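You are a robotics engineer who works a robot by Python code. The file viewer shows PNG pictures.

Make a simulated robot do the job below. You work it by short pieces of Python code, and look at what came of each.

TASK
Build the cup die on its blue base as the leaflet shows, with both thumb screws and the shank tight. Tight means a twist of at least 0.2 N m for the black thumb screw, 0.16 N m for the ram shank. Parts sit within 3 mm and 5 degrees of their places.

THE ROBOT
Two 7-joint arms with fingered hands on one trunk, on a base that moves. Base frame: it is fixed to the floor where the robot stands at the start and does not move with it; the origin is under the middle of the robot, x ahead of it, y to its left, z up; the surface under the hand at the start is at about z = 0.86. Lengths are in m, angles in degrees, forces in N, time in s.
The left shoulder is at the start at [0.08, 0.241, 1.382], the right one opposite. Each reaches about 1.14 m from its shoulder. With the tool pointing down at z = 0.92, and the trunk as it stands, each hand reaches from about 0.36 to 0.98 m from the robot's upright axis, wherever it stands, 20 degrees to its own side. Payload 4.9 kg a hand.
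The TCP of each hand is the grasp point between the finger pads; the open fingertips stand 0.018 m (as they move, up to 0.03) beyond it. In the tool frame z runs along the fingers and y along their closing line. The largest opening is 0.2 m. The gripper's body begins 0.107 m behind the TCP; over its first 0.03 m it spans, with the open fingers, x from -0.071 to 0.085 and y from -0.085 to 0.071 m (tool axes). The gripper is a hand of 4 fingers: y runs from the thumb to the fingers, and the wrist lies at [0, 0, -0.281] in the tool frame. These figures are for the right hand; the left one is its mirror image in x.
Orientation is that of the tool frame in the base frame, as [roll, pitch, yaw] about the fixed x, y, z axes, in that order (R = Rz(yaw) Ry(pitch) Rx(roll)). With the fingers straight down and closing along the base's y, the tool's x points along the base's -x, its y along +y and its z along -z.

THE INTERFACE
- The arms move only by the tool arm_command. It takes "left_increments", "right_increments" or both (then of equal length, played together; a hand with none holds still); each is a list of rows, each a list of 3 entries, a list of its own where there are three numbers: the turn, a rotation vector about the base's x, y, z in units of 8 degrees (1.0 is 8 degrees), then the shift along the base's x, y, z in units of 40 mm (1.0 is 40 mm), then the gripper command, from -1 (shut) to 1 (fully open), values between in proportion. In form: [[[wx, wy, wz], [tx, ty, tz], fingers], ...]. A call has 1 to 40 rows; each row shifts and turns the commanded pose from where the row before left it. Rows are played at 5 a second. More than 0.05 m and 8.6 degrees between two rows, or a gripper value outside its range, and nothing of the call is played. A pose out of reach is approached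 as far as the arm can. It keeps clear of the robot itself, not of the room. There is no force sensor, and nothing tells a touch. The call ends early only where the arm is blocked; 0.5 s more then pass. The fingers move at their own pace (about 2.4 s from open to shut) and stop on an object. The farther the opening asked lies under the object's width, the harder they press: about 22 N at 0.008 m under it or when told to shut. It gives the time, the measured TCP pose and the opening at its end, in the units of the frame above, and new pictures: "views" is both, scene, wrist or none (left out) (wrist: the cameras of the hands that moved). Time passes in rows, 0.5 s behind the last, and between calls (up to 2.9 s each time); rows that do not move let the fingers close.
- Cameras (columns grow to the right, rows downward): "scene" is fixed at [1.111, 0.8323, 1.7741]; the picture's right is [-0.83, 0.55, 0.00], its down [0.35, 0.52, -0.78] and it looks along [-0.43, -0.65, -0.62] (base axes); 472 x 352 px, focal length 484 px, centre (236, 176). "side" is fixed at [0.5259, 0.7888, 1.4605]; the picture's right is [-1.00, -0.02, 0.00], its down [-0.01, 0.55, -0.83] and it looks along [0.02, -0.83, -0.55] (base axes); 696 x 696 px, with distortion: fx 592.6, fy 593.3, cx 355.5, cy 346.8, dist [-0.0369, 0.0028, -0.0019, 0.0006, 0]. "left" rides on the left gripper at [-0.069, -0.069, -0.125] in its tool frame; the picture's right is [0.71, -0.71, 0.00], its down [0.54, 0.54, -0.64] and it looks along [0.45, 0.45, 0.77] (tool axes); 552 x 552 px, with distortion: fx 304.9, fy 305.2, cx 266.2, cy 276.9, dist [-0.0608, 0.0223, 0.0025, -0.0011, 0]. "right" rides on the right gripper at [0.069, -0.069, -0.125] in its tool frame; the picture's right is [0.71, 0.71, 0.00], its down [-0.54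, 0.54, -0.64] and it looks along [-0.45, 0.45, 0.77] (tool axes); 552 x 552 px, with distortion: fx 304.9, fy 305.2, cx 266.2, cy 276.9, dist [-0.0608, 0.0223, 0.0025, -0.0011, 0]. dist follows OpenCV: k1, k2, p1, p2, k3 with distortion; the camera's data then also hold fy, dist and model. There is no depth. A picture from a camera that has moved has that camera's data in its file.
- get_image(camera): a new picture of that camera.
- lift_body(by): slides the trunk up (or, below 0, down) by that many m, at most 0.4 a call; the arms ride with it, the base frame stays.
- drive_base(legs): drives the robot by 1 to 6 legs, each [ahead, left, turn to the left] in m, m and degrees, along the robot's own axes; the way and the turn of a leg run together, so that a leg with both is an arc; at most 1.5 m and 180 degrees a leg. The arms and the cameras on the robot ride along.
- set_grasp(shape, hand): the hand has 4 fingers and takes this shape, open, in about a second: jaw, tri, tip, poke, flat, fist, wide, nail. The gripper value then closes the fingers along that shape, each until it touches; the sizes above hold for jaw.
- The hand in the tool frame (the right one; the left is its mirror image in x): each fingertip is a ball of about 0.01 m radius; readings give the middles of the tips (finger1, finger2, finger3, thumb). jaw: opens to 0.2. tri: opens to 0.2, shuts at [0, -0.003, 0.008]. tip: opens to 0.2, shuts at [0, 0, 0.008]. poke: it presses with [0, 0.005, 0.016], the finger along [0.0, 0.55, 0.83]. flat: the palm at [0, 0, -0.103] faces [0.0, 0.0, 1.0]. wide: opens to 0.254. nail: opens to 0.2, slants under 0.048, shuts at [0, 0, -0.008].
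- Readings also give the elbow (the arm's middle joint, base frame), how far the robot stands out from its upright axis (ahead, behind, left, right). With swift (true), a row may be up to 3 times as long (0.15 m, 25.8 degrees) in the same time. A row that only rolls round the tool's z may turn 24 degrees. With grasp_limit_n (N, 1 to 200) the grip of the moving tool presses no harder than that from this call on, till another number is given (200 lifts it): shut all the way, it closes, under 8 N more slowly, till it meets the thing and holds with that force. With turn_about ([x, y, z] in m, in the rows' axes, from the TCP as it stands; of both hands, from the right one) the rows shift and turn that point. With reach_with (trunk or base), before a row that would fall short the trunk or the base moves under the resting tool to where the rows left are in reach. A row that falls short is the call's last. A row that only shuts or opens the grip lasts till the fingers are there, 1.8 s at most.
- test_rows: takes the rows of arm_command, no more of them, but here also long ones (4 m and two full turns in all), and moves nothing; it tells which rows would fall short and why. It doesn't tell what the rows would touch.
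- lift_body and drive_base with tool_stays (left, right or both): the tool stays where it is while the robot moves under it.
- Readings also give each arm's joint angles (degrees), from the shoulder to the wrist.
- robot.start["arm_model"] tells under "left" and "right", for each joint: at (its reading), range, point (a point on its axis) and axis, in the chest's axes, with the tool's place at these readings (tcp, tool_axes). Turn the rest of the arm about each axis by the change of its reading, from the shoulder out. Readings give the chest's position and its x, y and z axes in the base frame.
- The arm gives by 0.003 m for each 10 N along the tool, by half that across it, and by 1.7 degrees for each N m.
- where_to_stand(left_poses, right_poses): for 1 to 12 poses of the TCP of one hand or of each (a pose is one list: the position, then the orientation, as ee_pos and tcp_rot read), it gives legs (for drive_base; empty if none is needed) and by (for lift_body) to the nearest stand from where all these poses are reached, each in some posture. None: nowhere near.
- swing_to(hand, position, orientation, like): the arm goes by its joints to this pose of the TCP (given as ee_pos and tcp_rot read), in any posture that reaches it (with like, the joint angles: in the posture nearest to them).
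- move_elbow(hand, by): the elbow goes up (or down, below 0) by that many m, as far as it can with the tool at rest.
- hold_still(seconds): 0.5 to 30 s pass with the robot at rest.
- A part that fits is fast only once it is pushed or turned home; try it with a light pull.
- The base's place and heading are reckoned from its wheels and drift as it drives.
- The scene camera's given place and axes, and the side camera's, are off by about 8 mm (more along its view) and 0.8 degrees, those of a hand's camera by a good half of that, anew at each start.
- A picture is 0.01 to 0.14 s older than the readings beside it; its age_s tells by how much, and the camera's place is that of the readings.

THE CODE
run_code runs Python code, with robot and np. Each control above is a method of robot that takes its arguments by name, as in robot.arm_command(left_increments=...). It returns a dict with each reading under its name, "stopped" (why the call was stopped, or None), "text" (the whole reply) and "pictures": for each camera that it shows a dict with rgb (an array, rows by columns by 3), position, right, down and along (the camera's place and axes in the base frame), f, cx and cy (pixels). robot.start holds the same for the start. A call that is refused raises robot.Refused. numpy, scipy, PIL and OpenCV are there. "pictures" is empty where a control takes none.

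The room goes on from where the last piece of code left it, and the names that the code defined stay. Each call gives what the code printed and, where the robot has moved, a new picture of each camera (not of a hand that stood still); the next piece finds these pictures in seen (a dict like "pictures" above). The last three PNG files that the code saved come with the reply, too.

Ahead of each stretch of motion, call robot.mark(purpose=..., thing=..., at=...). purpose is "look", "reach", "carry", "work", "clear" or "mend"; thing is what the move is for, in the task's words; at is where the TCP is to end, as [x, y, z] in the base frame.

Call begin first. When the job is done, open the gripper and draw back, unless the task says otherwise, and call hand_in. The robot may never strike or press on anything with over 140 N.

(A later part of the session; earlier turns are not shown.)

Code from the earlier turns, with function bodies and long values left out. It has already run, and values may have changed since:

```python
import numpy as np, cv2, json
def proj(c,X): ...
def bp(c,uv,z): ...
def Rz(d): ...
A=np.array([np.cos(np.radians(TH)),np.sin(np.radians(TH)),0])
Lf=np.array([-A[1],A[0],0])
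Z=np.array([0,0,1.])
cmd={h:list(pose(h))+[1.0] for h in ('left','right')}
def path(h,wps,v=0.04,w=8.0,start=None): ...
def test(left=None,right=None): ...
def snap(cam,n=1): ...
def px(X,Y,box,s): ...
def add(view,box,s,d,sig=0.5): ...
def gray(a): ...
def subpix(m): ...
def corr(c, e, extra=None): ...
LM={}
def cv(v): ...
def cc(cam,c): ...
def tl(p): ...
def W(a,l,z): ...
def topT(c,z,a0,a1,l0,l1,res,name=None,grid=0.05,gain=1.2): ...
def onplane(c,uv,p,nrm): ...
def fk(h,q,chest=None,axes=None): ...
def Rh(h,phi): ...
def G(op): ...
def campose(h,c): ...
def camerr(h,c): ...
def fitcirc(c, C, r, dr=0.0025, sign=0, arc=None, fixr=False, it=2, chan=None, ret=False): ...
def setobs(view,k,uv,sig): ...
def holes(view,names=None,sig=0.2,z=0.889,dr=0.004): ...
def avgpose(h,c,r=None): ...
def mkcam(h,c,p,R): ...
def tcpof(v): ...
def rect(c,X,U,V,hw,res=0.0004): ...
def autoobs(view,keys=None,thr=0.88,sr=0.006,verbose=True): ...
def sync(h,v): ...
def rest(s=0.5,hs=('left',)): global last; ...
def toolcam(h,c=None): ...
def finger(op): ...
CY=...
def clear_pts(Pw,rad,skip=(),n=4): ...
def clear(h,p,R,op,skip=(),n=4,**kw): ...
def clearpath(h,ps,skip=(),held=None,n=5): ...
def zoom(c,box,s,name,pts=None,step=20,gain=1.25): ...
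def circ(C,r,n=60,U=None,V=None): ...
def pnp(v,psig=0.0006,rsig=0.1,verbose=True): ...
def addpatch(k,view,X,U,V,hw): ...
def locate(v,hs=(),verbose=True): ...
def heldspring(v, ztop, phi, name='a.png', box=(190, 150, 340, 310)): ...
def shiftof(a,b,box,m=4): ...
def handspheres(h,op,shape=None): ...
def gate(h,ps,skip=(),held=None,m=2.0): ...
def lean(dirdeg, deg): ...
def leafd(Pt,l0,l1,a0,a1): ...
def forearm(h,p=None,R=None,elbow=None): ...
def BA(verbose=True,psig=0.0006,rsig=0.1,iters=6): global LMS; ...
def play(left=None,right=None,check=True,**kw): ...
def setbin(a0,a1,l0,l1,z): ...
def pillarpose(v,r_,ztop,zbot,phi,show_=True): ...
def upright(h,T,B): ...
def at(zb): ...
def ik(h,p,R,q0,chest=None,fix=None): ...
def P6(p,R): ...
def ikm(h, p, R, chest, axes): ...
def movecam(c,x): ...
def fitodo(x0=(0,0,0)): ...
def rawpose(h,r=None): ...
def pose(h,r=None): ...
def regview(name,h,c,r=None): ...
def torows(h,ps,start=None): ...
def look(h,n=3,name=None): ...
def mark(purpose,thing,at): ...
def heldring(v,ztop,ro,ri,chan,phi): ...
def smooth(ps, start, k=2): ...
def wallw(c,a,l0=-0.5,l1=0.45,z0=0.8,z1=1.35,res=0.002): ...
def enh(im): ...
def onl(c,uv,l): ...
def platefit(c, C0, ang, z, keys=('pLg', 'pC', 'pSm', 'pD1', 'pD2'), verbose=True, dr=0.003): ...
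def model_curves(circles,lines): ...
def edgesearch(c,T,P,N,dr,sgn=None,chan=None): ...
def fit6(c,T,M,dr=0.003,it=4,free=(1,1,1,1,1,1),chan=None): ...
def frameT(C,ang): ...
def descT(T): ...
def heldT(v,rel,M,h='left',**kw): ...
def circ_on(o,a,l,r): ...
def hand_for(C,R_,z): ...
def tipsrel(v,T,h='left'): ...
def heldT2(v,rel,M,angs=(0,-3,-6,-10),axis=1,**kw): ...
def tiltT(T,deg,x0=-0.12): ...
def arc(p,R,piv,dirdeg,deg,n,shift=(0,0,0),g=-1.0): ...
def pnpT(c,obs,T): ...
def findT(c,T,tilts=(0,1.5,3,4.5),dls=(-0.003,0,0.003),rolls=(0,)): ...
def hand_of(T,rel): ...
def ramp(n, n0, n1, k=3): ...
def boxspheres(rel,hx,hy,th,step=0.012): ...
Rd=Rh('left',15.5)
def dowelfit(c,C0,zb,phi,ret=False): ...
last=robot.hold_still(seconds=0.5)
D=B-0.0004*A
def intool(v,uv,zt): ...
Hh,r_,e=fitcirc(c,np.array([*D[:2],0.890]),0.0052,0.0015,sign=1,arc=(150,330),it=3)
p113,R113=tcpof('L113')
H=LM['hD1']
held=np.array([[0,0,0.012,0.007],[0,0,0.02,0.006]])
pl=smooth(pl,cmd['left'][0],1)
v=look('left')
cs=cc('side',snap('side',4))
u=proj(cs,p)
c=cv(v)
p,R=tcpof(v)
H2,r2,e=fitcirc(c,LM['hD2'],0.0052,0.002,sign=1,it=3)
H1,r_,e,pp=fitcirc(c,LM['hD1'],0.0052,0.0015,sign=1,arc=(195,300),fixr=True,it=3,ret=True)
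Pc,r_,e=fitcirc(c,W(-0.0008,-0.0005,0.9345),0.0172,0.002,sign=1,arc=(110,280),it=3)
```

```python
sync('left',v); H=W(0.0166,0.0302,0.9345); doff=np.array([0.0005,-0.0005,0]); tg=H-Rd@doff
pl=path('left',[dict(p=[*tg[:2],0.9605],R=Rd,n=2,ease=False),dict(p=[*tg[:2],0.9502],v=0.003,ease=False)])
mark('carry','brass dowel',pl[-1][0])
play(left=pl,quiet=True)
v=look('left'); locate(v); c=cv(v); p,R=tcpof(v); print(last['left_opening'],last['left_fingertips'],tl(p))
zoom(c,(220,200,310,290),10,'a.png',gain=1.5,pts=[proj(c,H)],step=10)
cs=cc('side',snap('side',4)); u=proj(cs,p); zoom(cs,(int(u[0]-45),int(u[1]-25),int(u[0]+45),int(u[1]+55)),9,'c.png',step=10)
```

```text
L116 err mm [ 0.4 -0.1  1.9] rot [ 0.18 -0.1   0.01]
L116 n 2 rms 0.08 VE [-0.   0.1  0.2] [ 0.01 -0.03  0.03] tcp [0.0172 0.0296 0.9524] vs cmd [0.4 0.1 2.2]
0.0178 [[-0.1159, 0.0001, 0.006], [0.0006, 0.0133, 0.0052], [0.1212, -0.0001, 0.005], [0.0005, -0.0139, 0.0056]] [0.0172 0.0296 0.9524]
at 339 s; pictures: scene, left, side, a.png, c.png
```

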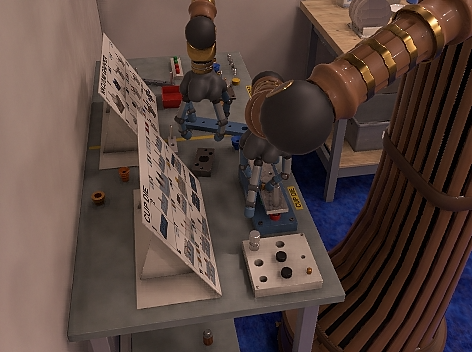

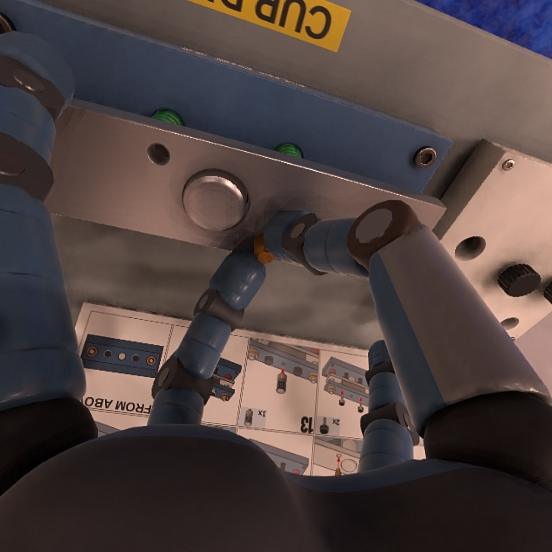

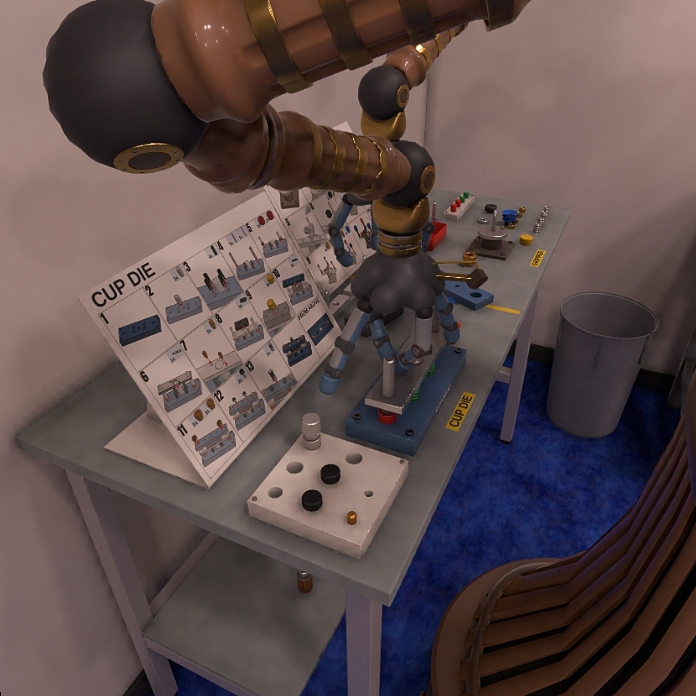

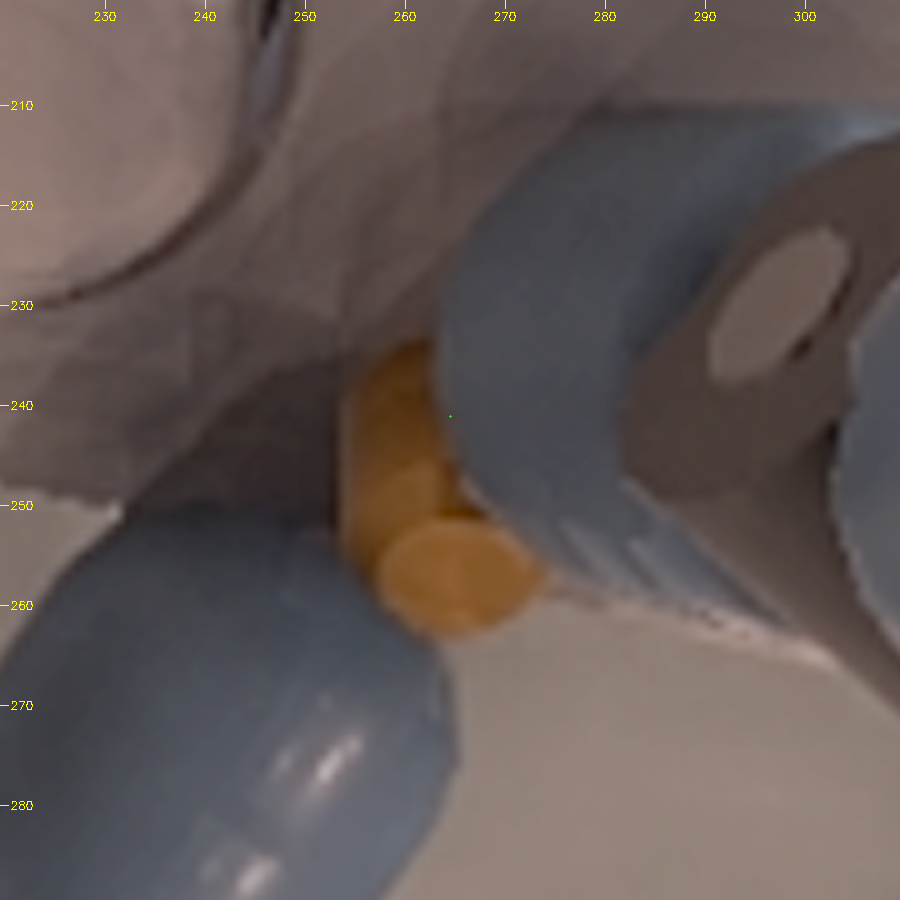

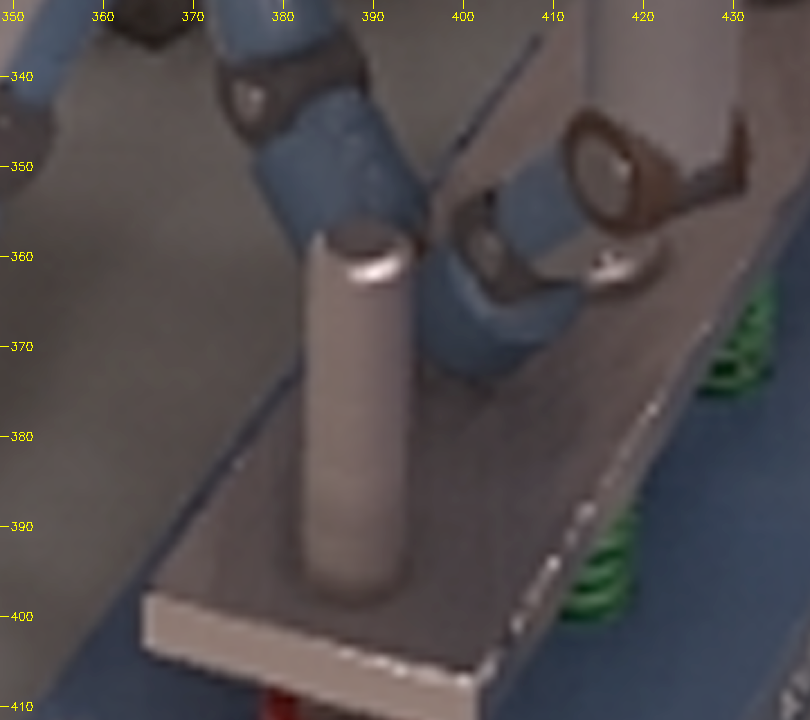

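```python
pl=path('left',[dict(d=-0.004*Z,n=2,ease=False)])
mark('work','brass dowel',p-0.002*Z)
play(left=pl,quiet=True)
v=look('left'); locate(v); c=cv(v); p,R=tcpof(v); print(last['left_opening'],last['left_fingertips'],tl(p))
H2,r2,e=fitcirc(c,LM['hD2'],0.0052,0.002,sign=1,it=3); print('hD2',tl(H2),r2,e)
zoom(c,(220,200,310,290),10,'a.png',gain=1.5,pts=[proj(c,H)],step=10)
```

```text
L117 err mm [-0.3  0.4  4. ] rot [ 0.29 -0.05 -0.03]
L117 n 1 rms 0.03 VE [-0.1  0.1 -0.2] [0.01 0.03 0.02] tcp [0.0163 0.0301 0.9499] vs cmd [-0.5  0.5  3.7]
0.0176 [[-0.1159, 0.0001, 0.006], [0.0002, 0.0116, 0.0042], [0.1212, -0.0001, 0.005], [0.0002, -0.0123, 0.0041]] [0.0163 0.0301 0.9499]
hD2 [-0.0173 -0.0307  0.934 ] 0.005157179966613867 0.00013328716514261936
at 340 s; pictures: scene, side, a.png
```

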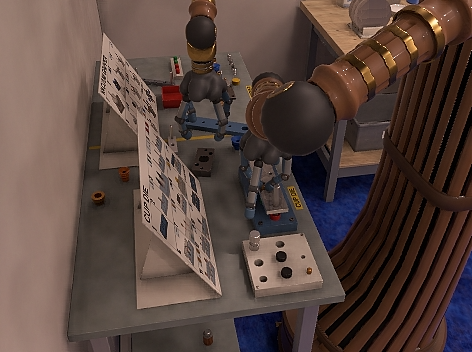

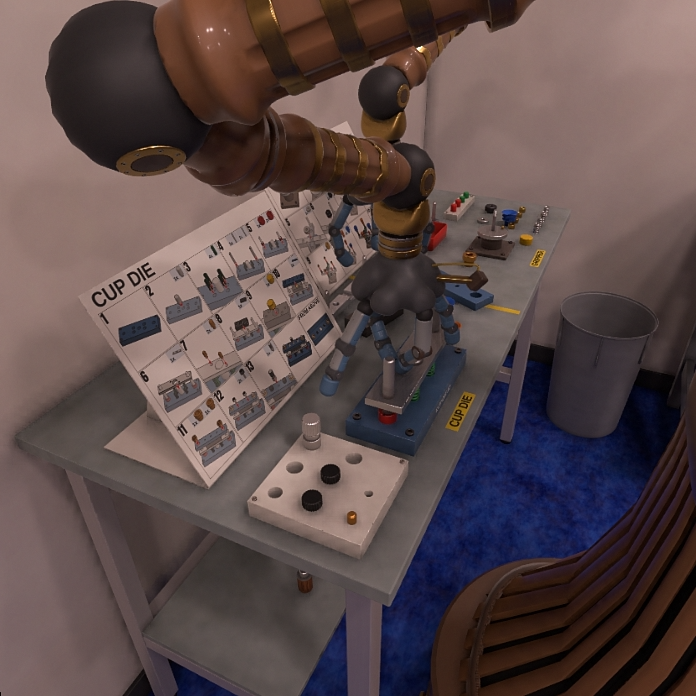

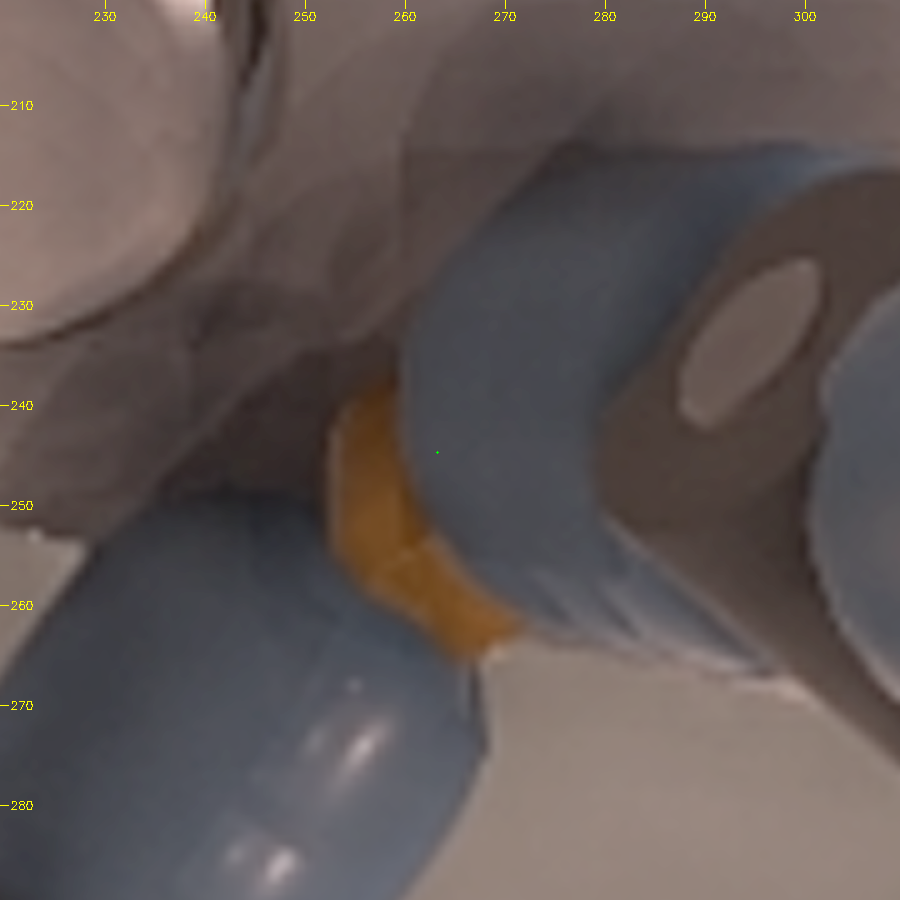

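```python
pl=path('left',[dict(d=0.004*Z,g=G(0.014),n=1,ease=False),dict(g=G(0.034),hold=1),dict(d=0.035*Z,v=0.018)])
CY['dA']=(0.0166,0.030,0.006,0.9335,0.948)
mark('clear','brass dowel',pl[-1][0])
play(left=pl,quiet=True)
v=look('left'); locate(v); c=cv(v); p,R=tcpof(v); print(last['left_opening'],tl(p))
zoom(c,(220,170,310,260),10,'a.png',gain=1.5,pts=[proj(c,H)],step=10)
cs=cc('side',snap('side',6)); u=proj(cs,H); zoom(cs,(int(u[0]-45),int(u[1]-45),int(u[0]+45),int(u[1]+35)),9,'c.png',step=10,pts=[proj(cs,H+z*Z) for z in (0,0.013)])
```

```text
L118 err mm [0.3 0.  1.9] rot [ 0.2  -0.1  -0.05]
L118 n 3 rms 0.07 VE [-0.1  0.2 -0.4] [0.02 0.08 0.04] tcp [0.0168 0.0297 0.9865] vs cmd [-0.   0.2  1.3]
0.0347 [0.0168 0.0297 0.9865]
at 342 s; pictures: scene, left, side, a.png, c.png
```

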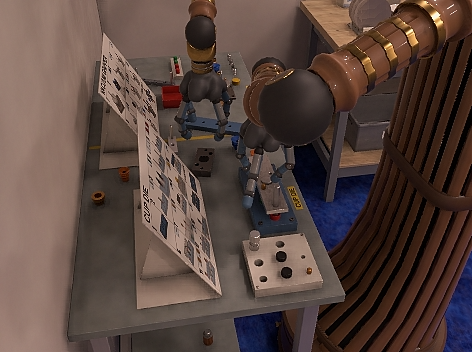

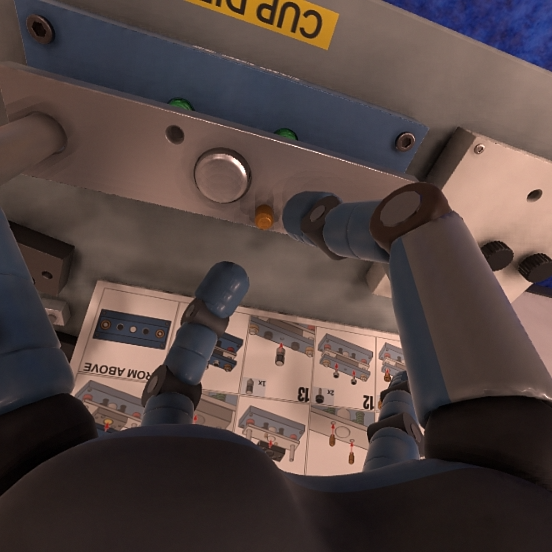

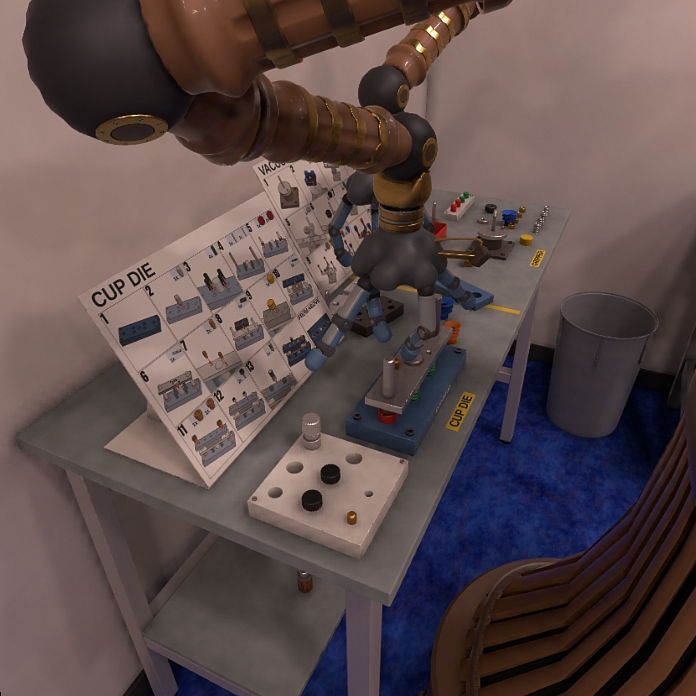

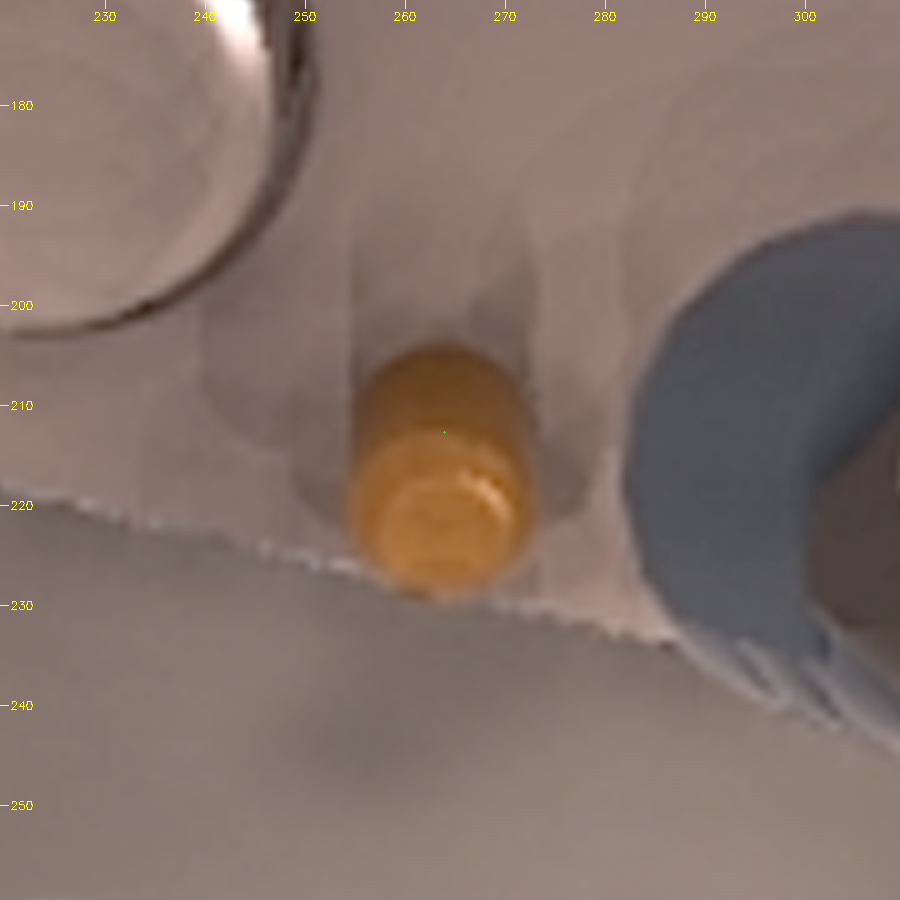

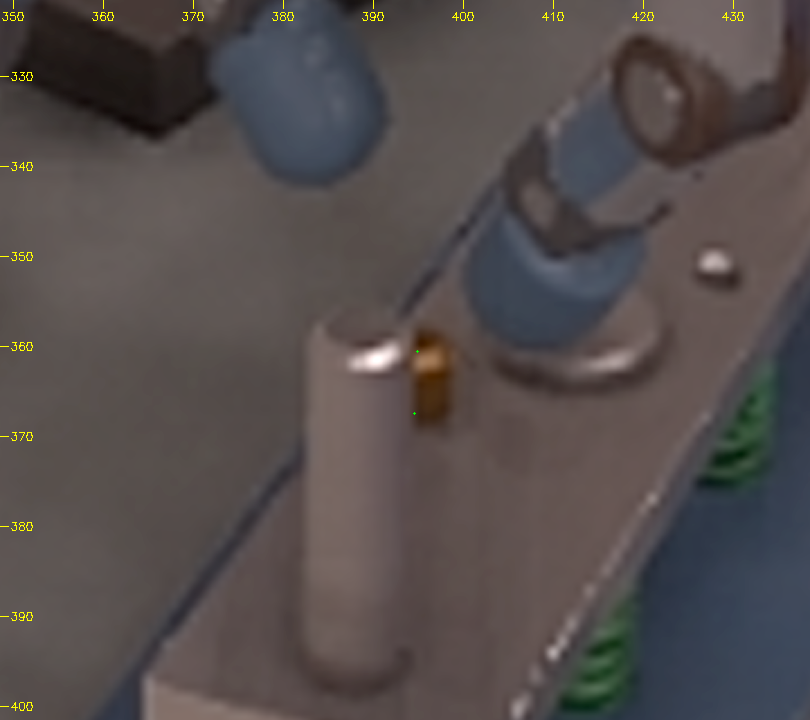

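```python
sync('left',v); D=W(-0.0357,0.2937,0.8905)
pl=path('left',[dict(p=W(0.012,0.05,1.032),R=Rd,v=0.035),dict(p=W(-0.003,0.13,1.034),v=0.04),dict(p=W(-0.028,0.24,1.0),v=0.04),dict(p=[*D[:2],0.928],v=0.03)])
pl=smooth(pl,cmd['left'][0],1)
gate('left',pl,m=3)
mark('reach','brass dowel',pl[-1][0])
play(left=pl,quiet=True)
v=look('left'); c=cv(v); p,R=tcpof(v); print(last['left_opening'],last['left_joint angles'])
B,e,pp=dowelfit(c,D,0.8905,15.5,True); print(tl(B),e); assert e<0.0003
sync('left',v); D=B-0.0004*A
pl=path('left',[dict(p=[*D[:2],0.915],R=Rd,g=G(0.028),n=2,ease=False),dict(p=[*D[:2],0.9075],n=2,ease=False)])
mark('reach','brass dowel',pl[-1][0])
play(left=pl,quiet=True)
v=look('left'); c=cv(v); p,R=tcpof(v); print(last['left_opening'],last['left_fingertips'],tl(p))
B,e,pp=dowelfit(c,D,0.8905,15.5,True); print(tl(B),e,'in tool',np.round(R.T@(B-p)*1000,1))
zoom(c,(200,190,330,320),7,'a.png',gain=1.3,pts=list(pp))
```

```text
clear [(16.1, 'k1'), (17.2, 'd1'), (18.0, 'pL'), (19.5, 'tray'), (27.3, 'k2')]
L119 err mm [ 0.8  0.9 -0.7] rot [-0.29  0.09  0.03]
0.0347 [63.4, 80.6, -140.6, 130.0, 45.3, -61.1, 50.7]
[-0.0353  0.2937  0.8905] 0.00013030254303477307
L120 err mm [-1.2 -0.3 -0.2] rot [ 0.08 -0.11  0.  ]
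0.0286 [[-0.1452, 0.0002, -0.0129], [-0.0002, 0.0227, 0.0083], [0.1461, -0.0003, -0.013], [-0.0003, -0.0242, 0.008]] [-0.0369  0.2934  0.9073]
[-0.0359  0.2946  0.8905] 9.073400037391648e-05 in tool [ 1.5  0.3 16.8]
at 347 s; pictures: scene, left, side, a.png
```

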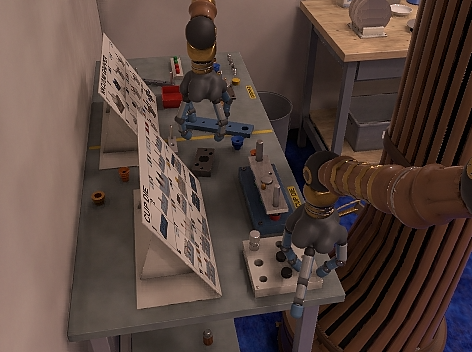

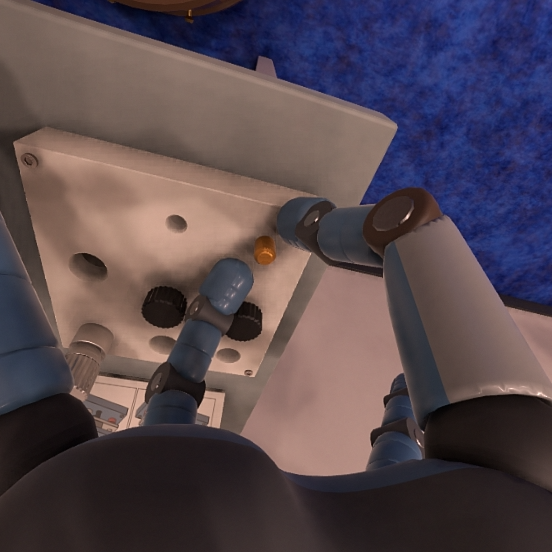

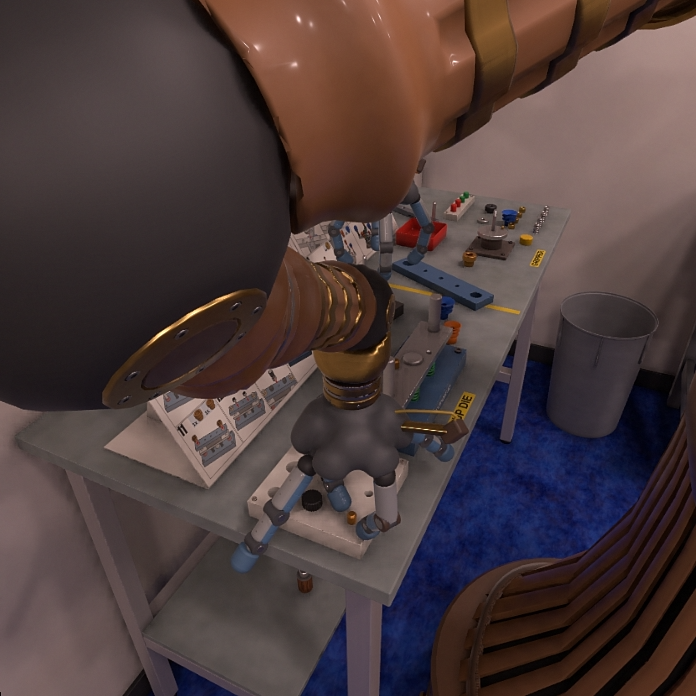

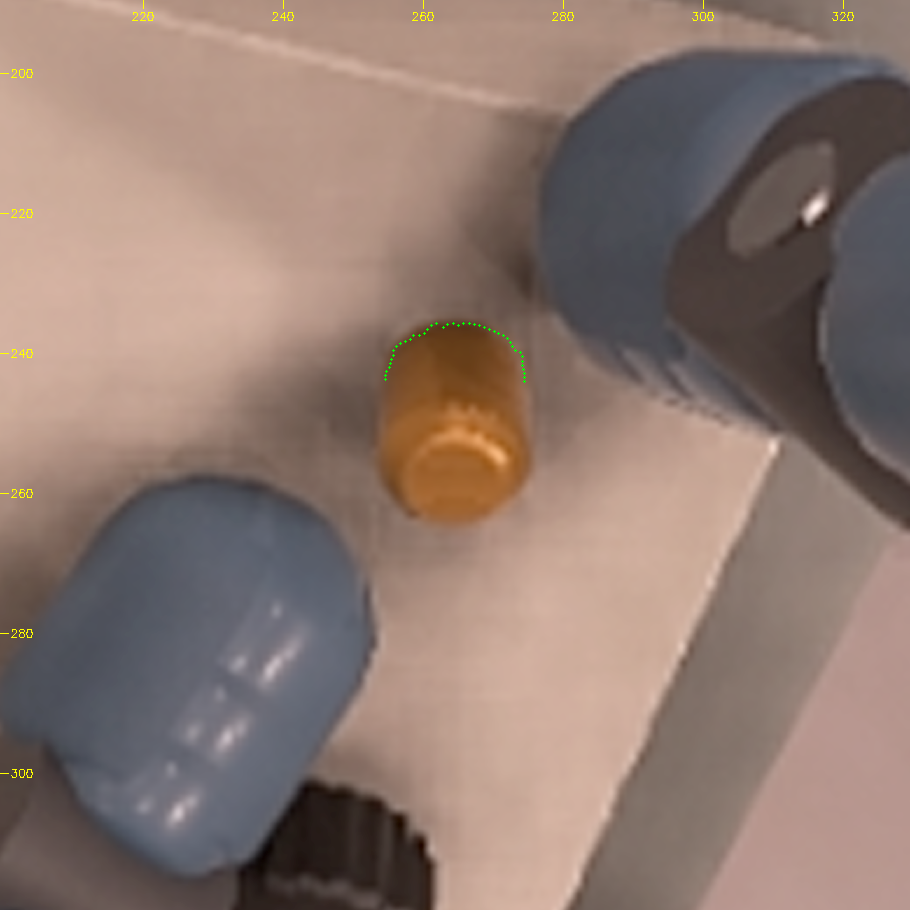

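```python
print(last['left_elbow'],np.linalg.norm(np.array(last['left_elbow'])-[0.5259,0.7888,1.4605]))
pl=path('left',[dict(d=-0.0003*Z+R@np.array([0.001,0.0004,0]),g=G(0.018),n=1,ease=False)])
pl+=[(pl[-1][0],Rd,-1.0)]*2
mark('reach','brass dowel',pl[-1][0])
play(left=pl,quiet=True,grasp_limit_n=8)
pl=path('left',[dict(d=0.012*Z,v=0.005,ease=False),dict(d=0.018*Z,v=0.012,ease=False)])
mark('carry','brass dowel',pl[-1][0])
play(left=pl,quiet=True)
v=look('left'); c=cv(v); p,R=tcpof(v); print(last['left_opening'],last['left_fingertips'],tl(p))
zoom(c,(200,190,330,320),7,'b.png',gain=1.3)
def brassmask(c): 
    im=c['rgb'].astype(float)[225:275,245:285]; return ((im[...,0]-im[...,2])>0.5*im[...,0])
m=brassmask(c); print(m.sum(),np.argwhere(m).mean(0)+[225,245], 'first dowel:',brassmask(cv('L114')).sum(),np.argwhere(brassmask(cv('L114'))).mean(0)+[225,245])
assert m.sum()>200 and 0.013<last['left_opening']<0.022
sync('left',v); H=W(-0.0173,-0.0303,0.934); CY.pop('d1',None)
pl=path('left',[dict(p=W(-0.03,0.22,1.02),R=Rd,v=0.04),dict(p=W(-0.022,0.12,1.036),v=0.04),dict(p=W(-0.017,-0.01,1.03),v=0.04),dict(p=[*H[:2],0.968],v=0.025)])
pl=smooth(pl,cmd['left'][0],1)
gate('left',pl,held=held,m=3); print(clear('left',np.array([*H[:2],0.951]),Rd,0.012))
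mark('carry','brass dowel',pl[-1][0])
play(left=pl,quiet=True)
v=look('left'); locate(v); c=cv(v); p,R=tcpof(v); print(last['left_opening'],last['left_fingertips'],tl(p))
H1,r_,e,pp=fitcirc(c,H,0.0052,0.0015,sign=1,arc=(195,300),fixr=True,it=3,ret=True); print('hD2',tl(H1),e)
zoom(c,(200,170,330,300),7,'a.png',gain=1.5,pts=[proj(c,H)]+list(pp))
```

```text
[0.5954, 0.6535, 1.4127] 0.15944020822866478
L121 err mm [-0.3  0.4 -0.1] rot [ 0.11 -0.09  0.08]
0.0083 [[-0.1167, -0.0003, 0.0062], [0.0001, 0.0121, 0.0081], [0.1223, -0.0005, 0.0035], [-0.0001, -0.0143, 0.0079]] [-0.0352  0.2948  0.9371]
348 [248.6063 262.431 ] first dowel: 343 [250.7347 262.586 ]
Traceback (most recent call last):
  File "code156", line 14, in <module>
    assert m.sum()>200 and 0.013<last['left_opening']<0.022
           ^^^^^^^^^^^^^^^^^^^^^^^^^^^^^^^^^^^^^^^^^^^^^^^^
AssertionError
at 351 s; pictures: scene, left, side, b.png
```

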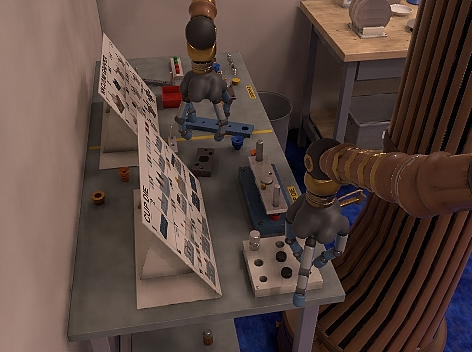

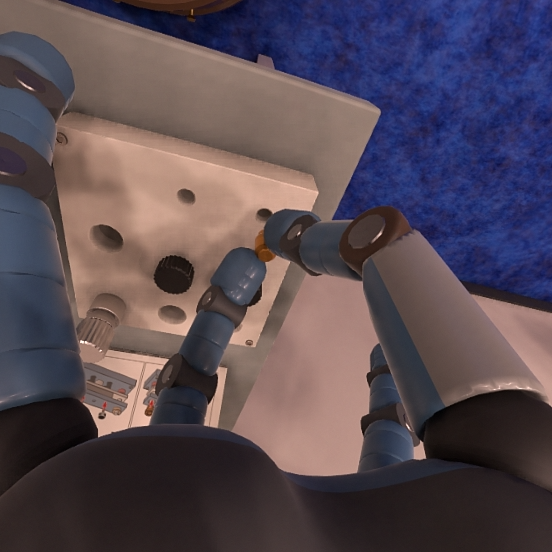

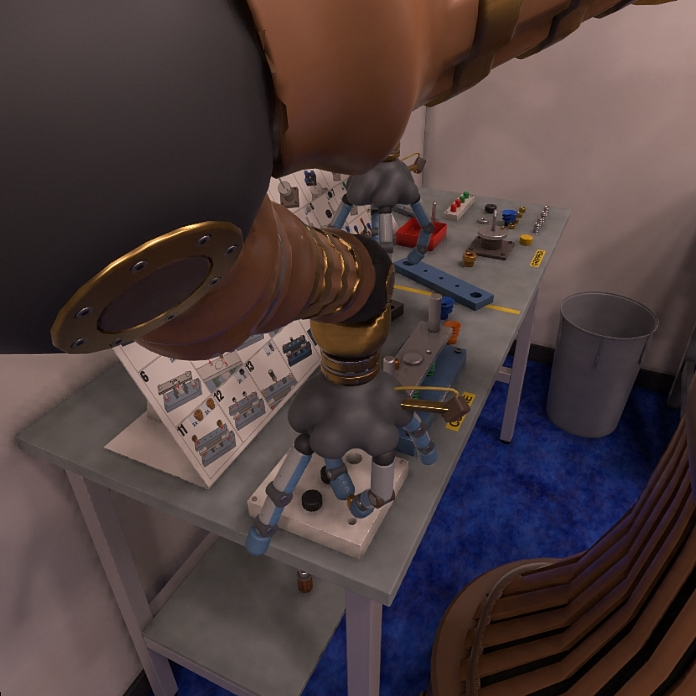

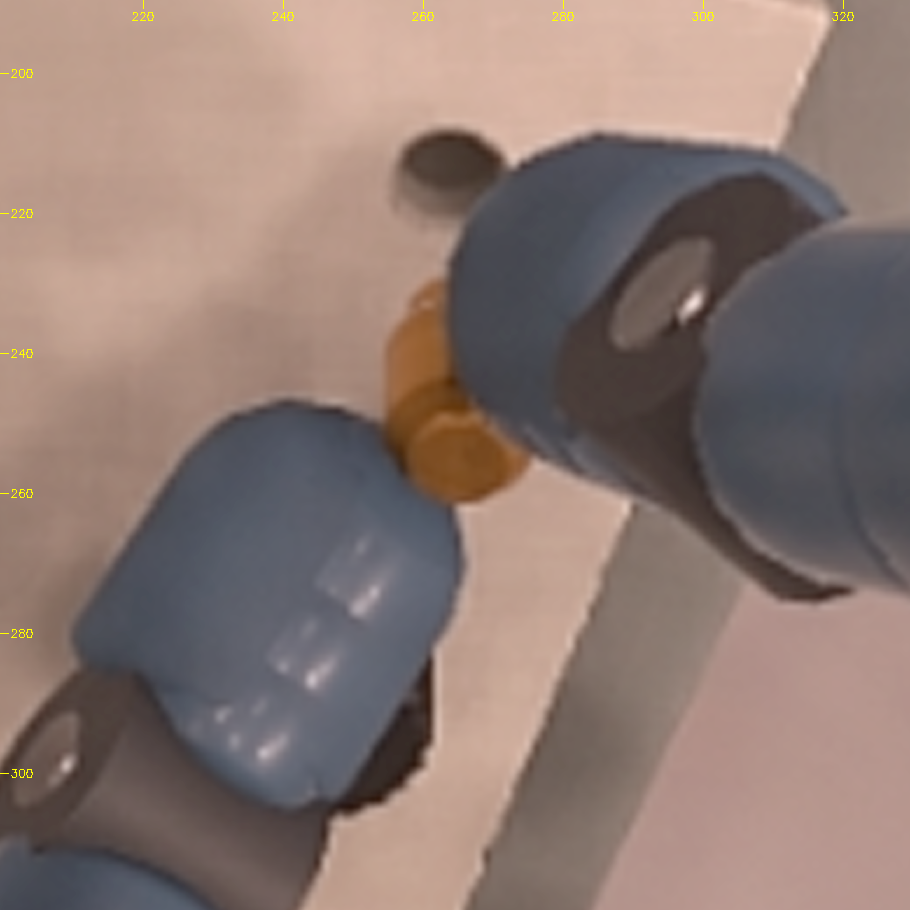

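```python
print([np.round(intool(v,(265,255),zt)*1000,1).tolist() for zt in (0.004,0.005,0.006)])
sync('left',v); H=W(-0.0173,-0.0303,0.934); CY.pop('d1',None)
pl=path('left',[dict(p=W(-0.03,0.22,1.02),R=Rd,v=0.04),dict(p=W(-0.022,0.12,1.038),v=0.04),dict(p=W(-0.017,-0.01,1.03),v=0.04),dict(p=[*H[:2],0.969],v=0.025)])
pl=smooth(pl,cmd['left'][0],1)
gate('left',pl,held=held+[0,0,0.002,0],m=3); print(clear('left',np.array([*H[:2],0.953]),Rd,0.012))
mark('carry','brass dowel',pl[-1][0])
play(left=pl,quiet=True)
v=look('left'); locate(v); c=cv(v); p,R=tcpof(v); print(last['left_opening'],last['left_fingertips'],tl(p))
H1,r_,e,pp=fitcirc(c,H,0.0052,0.0015,sign=1,arc=(195,300),fixr=True,it=3,ret=True); print('hD2',tl(H1),e)
Pc,r_,e=fitcirc(c,W(-0.0005,-0.0001,0.9345),0.0173,0.002,sign=1,arc=(-60,120),it=3); print('centre',tl(Pc),r_,e)
zoom(c,(200,170,330,300),7,'a.png',gain=1.5,pts=[proj(c,H)]+list(pp))
```

```text
[[0.0, -1.3, 4.0], [0.6, -0.8, 5.0], [1.1, -0.3, 6.0]]
clear [(7.5, 'strip'), (13.6, 'punch'), (14.8, 'pL'), (18.0, 'sp_fr'), (26.5, 'tray')]
[(1.0, 'strip'), (11.6, 'punch'), (12.1, 'sp_fr'), (13.8, 'sp_br')]
L122 err mm [-0.7 -1.1  1.1] rot [ 0.15 -0.15  0.01]
L122 n 4 rms 0.03 VE [-0.3  0.1 -0.2] [0.01 0.06 0.03] tcp [-0.0184 -0.0314  0.9698] vs cmd [-1.1 -1.1  0.8]
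0.0082 [[-0.1167, -0.0003, 0.0062], [0.0001, 0.0121, 0.0081], [0.1151, -0.0005, 0.0076], [-0.0001, -0.0143, 0.0079]] [-0.0184 -0.0314  0.9698]
hD2 [-0.0167 -0.0294  0.934 ] 7.907749068651055e-05
centre [-0.0027 -0.0004  0.9345] 0.01863947580478757 0.0001929166235115528
at 355 s; pictures: scene, left, side, a.png
```

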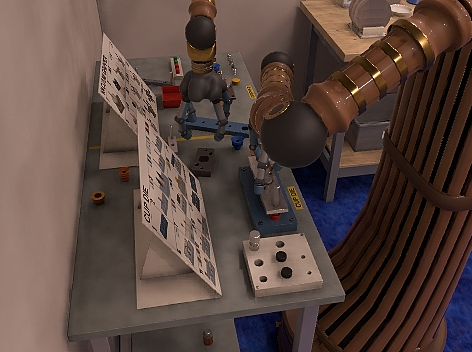

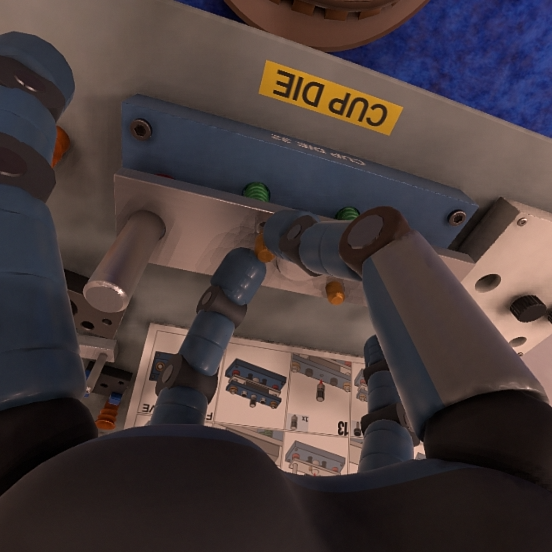

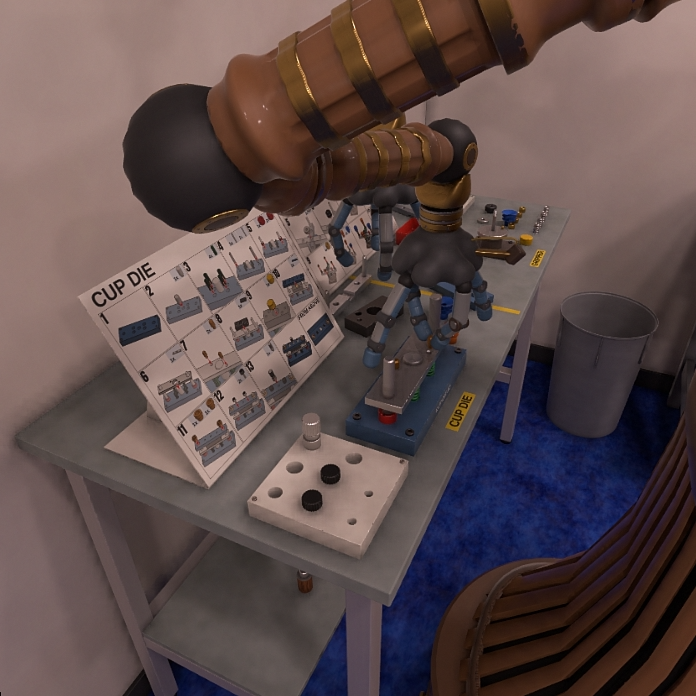

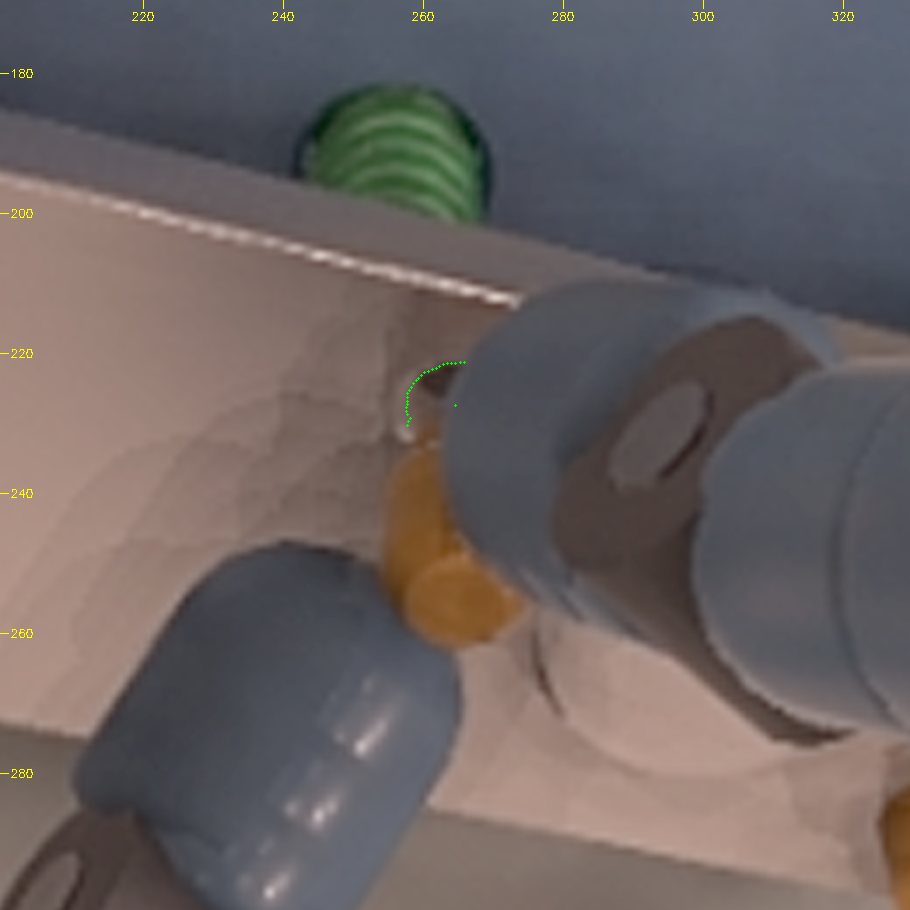

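```python
sync('left',v); H=W(-0.017,-0.0298,0.9345); doff=np.array([0.0005,-0.0007,0]); tg=H-Rd@doff
pl=path('left',[dict(p=[*tg[:2],0.9625],R=Rd,n=2,ease=False),dict(p=[*tg[:2],0.951],v=0.003,ease=False)])
mark('carry','brass dowel',pl[-1][0])
play(left=pl,quiet=True)
v=look('left'); locate(v); c=cv(v); p,R=tcpof(v); print(last['left_opening'],last['left_fingertips'],tl(p))
zoom(c,(220,200,310,290),10,'a.png',gain=1.5,pts=[proj(c,H)],step=10)
cs=cc('side',snap('side',4)); u=proj(cs,p); zoom(cs,(int(u[0]-45),int(u[1]-25),int(u[0]+45),int(u[1]+55)),9,'c.png',step=10)
```

```text
L123 err mm [ 0.9 -1.1  0.5] rot [-0.15  0.35 -0.  ]
L123 n 4 rms 0.13 VE [-0.2  0.7  0.4] [ 0.09 -0.03  0.01] tcp [-0.0162 -0.0309  0.9519] vs cmd [ 0.4 -0.3  0.9]
0.008 [[-0.1167, -0.0003, 0.0062], [0.0002, 0.0091, 0.0061], [0.1151, -0.0005, 0.0076], [0.0003, -0.0109, 0.006]] [-0.0162 -0.0309  0.9519]
at 356 s; pictures: scene, left, side, a.png, c.png
```

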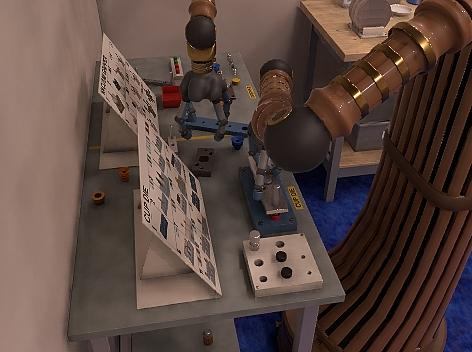

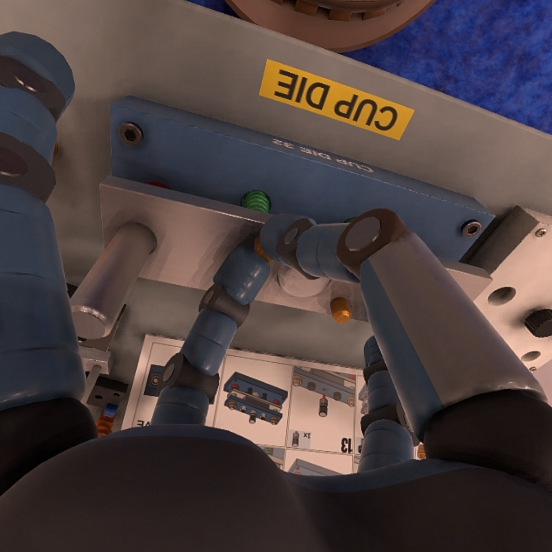

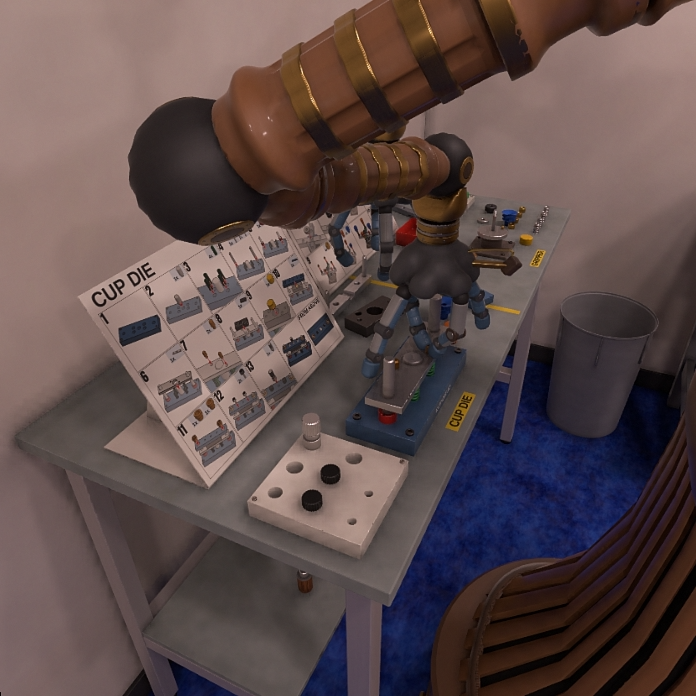

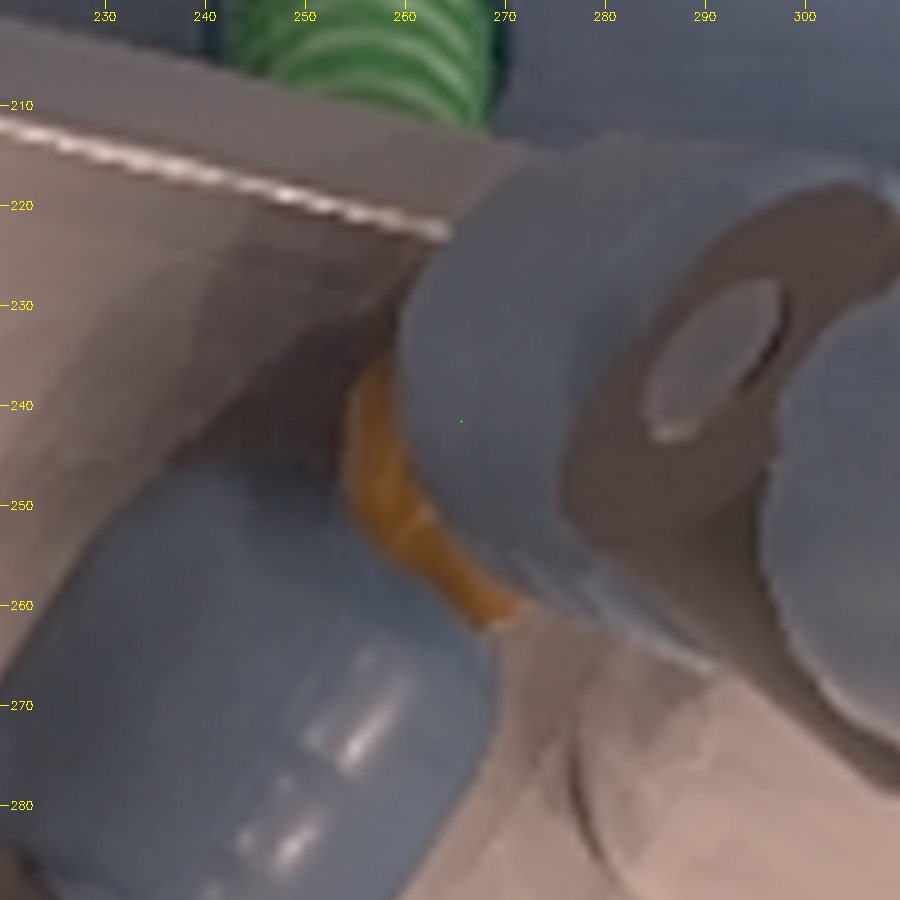

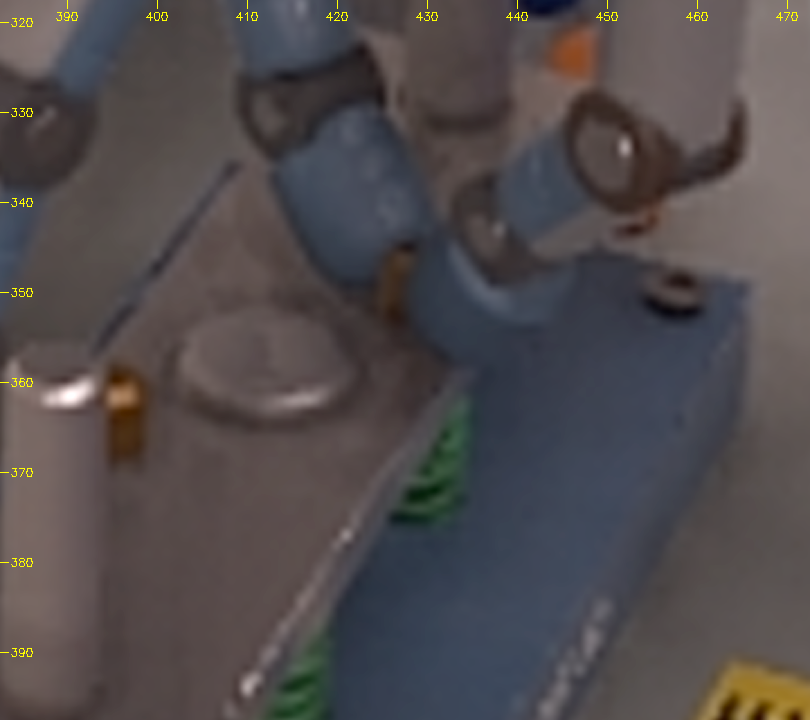

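```python
pl=path('left',[dict(d=0.002*Z,g=G(0.012),n=1,ease=False),dict(g=G(0.034),hold=1),dict(d=0.035*Z,v=0.018)])
CY['dB']=(-0.017,-0.030,0.006,0.9335,0.948)
mark('clear','brass dowel',pl[-1][0])
play(left=pl,quiet=True)
v=look('left'); locate(v); c=cv(v); p,R=tcpof(v)
zoom(c,(220,170,370,300),6,'a.png',gain=1.5,pts=[proj(c,H),proj(c,W(0.0166,0.0302,0.9345))],step=10)
for nm,Hh in (('A',W(0.0166,0.0302,0.9345)),('B',H)):
    B,e,pp=dowelfit(c,Hh,0.9345,15.5 if nm=='B' else 35,True); print(nm,tl(B),e)
vr=look('right'); locate(vr); cr=cv(vr)
zoom(cr,(100,110,320,290),4.5,'b.png',gain=1.8,pts=[proj(cr,W(0.24,-0.165,z)) for z in (0.875,0.9,0.93)])
cs=cc('side',snap('side',4)); zoom(cs,(320,230,420,340),8,'c.png',pts=[proj(cs,W(0.24,-0.165,z)) for z in (0.875,0.9,0.93)],step=10)
```

```text
L124 err mm [ 1.7 -1.1 -0. ] rot [-0.23  0.22 -0.02]
L124 n 4 rms 0.1 VE [ 0.5  0.4 -0.5] [0.06 0.01 0.04] tcp [-0.0148 -0.0309  0.9874] vs cmd [ 1.8 -0.3 -0.6]
A [0.0175 0.0309 0.9345] 0.00028680460217573797
B [-0.016  -0.0304  0.9345] 0.0001938215064165175
R125 err mm [-0.6  0.6  0.4] rot [ 0.04 -0.01 -0.02]
R125 n 4 rms 0.15 VE [ 0.  -0.6 -0.1] [-0.06  0.02 -0.  ] tcp [ 0.1423 -0.2022  1.0015] vs cmd [-0.3 -0.1  0.2]
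at 358 s; pictures: scene, left, side, a.png, b.png, c.png
```

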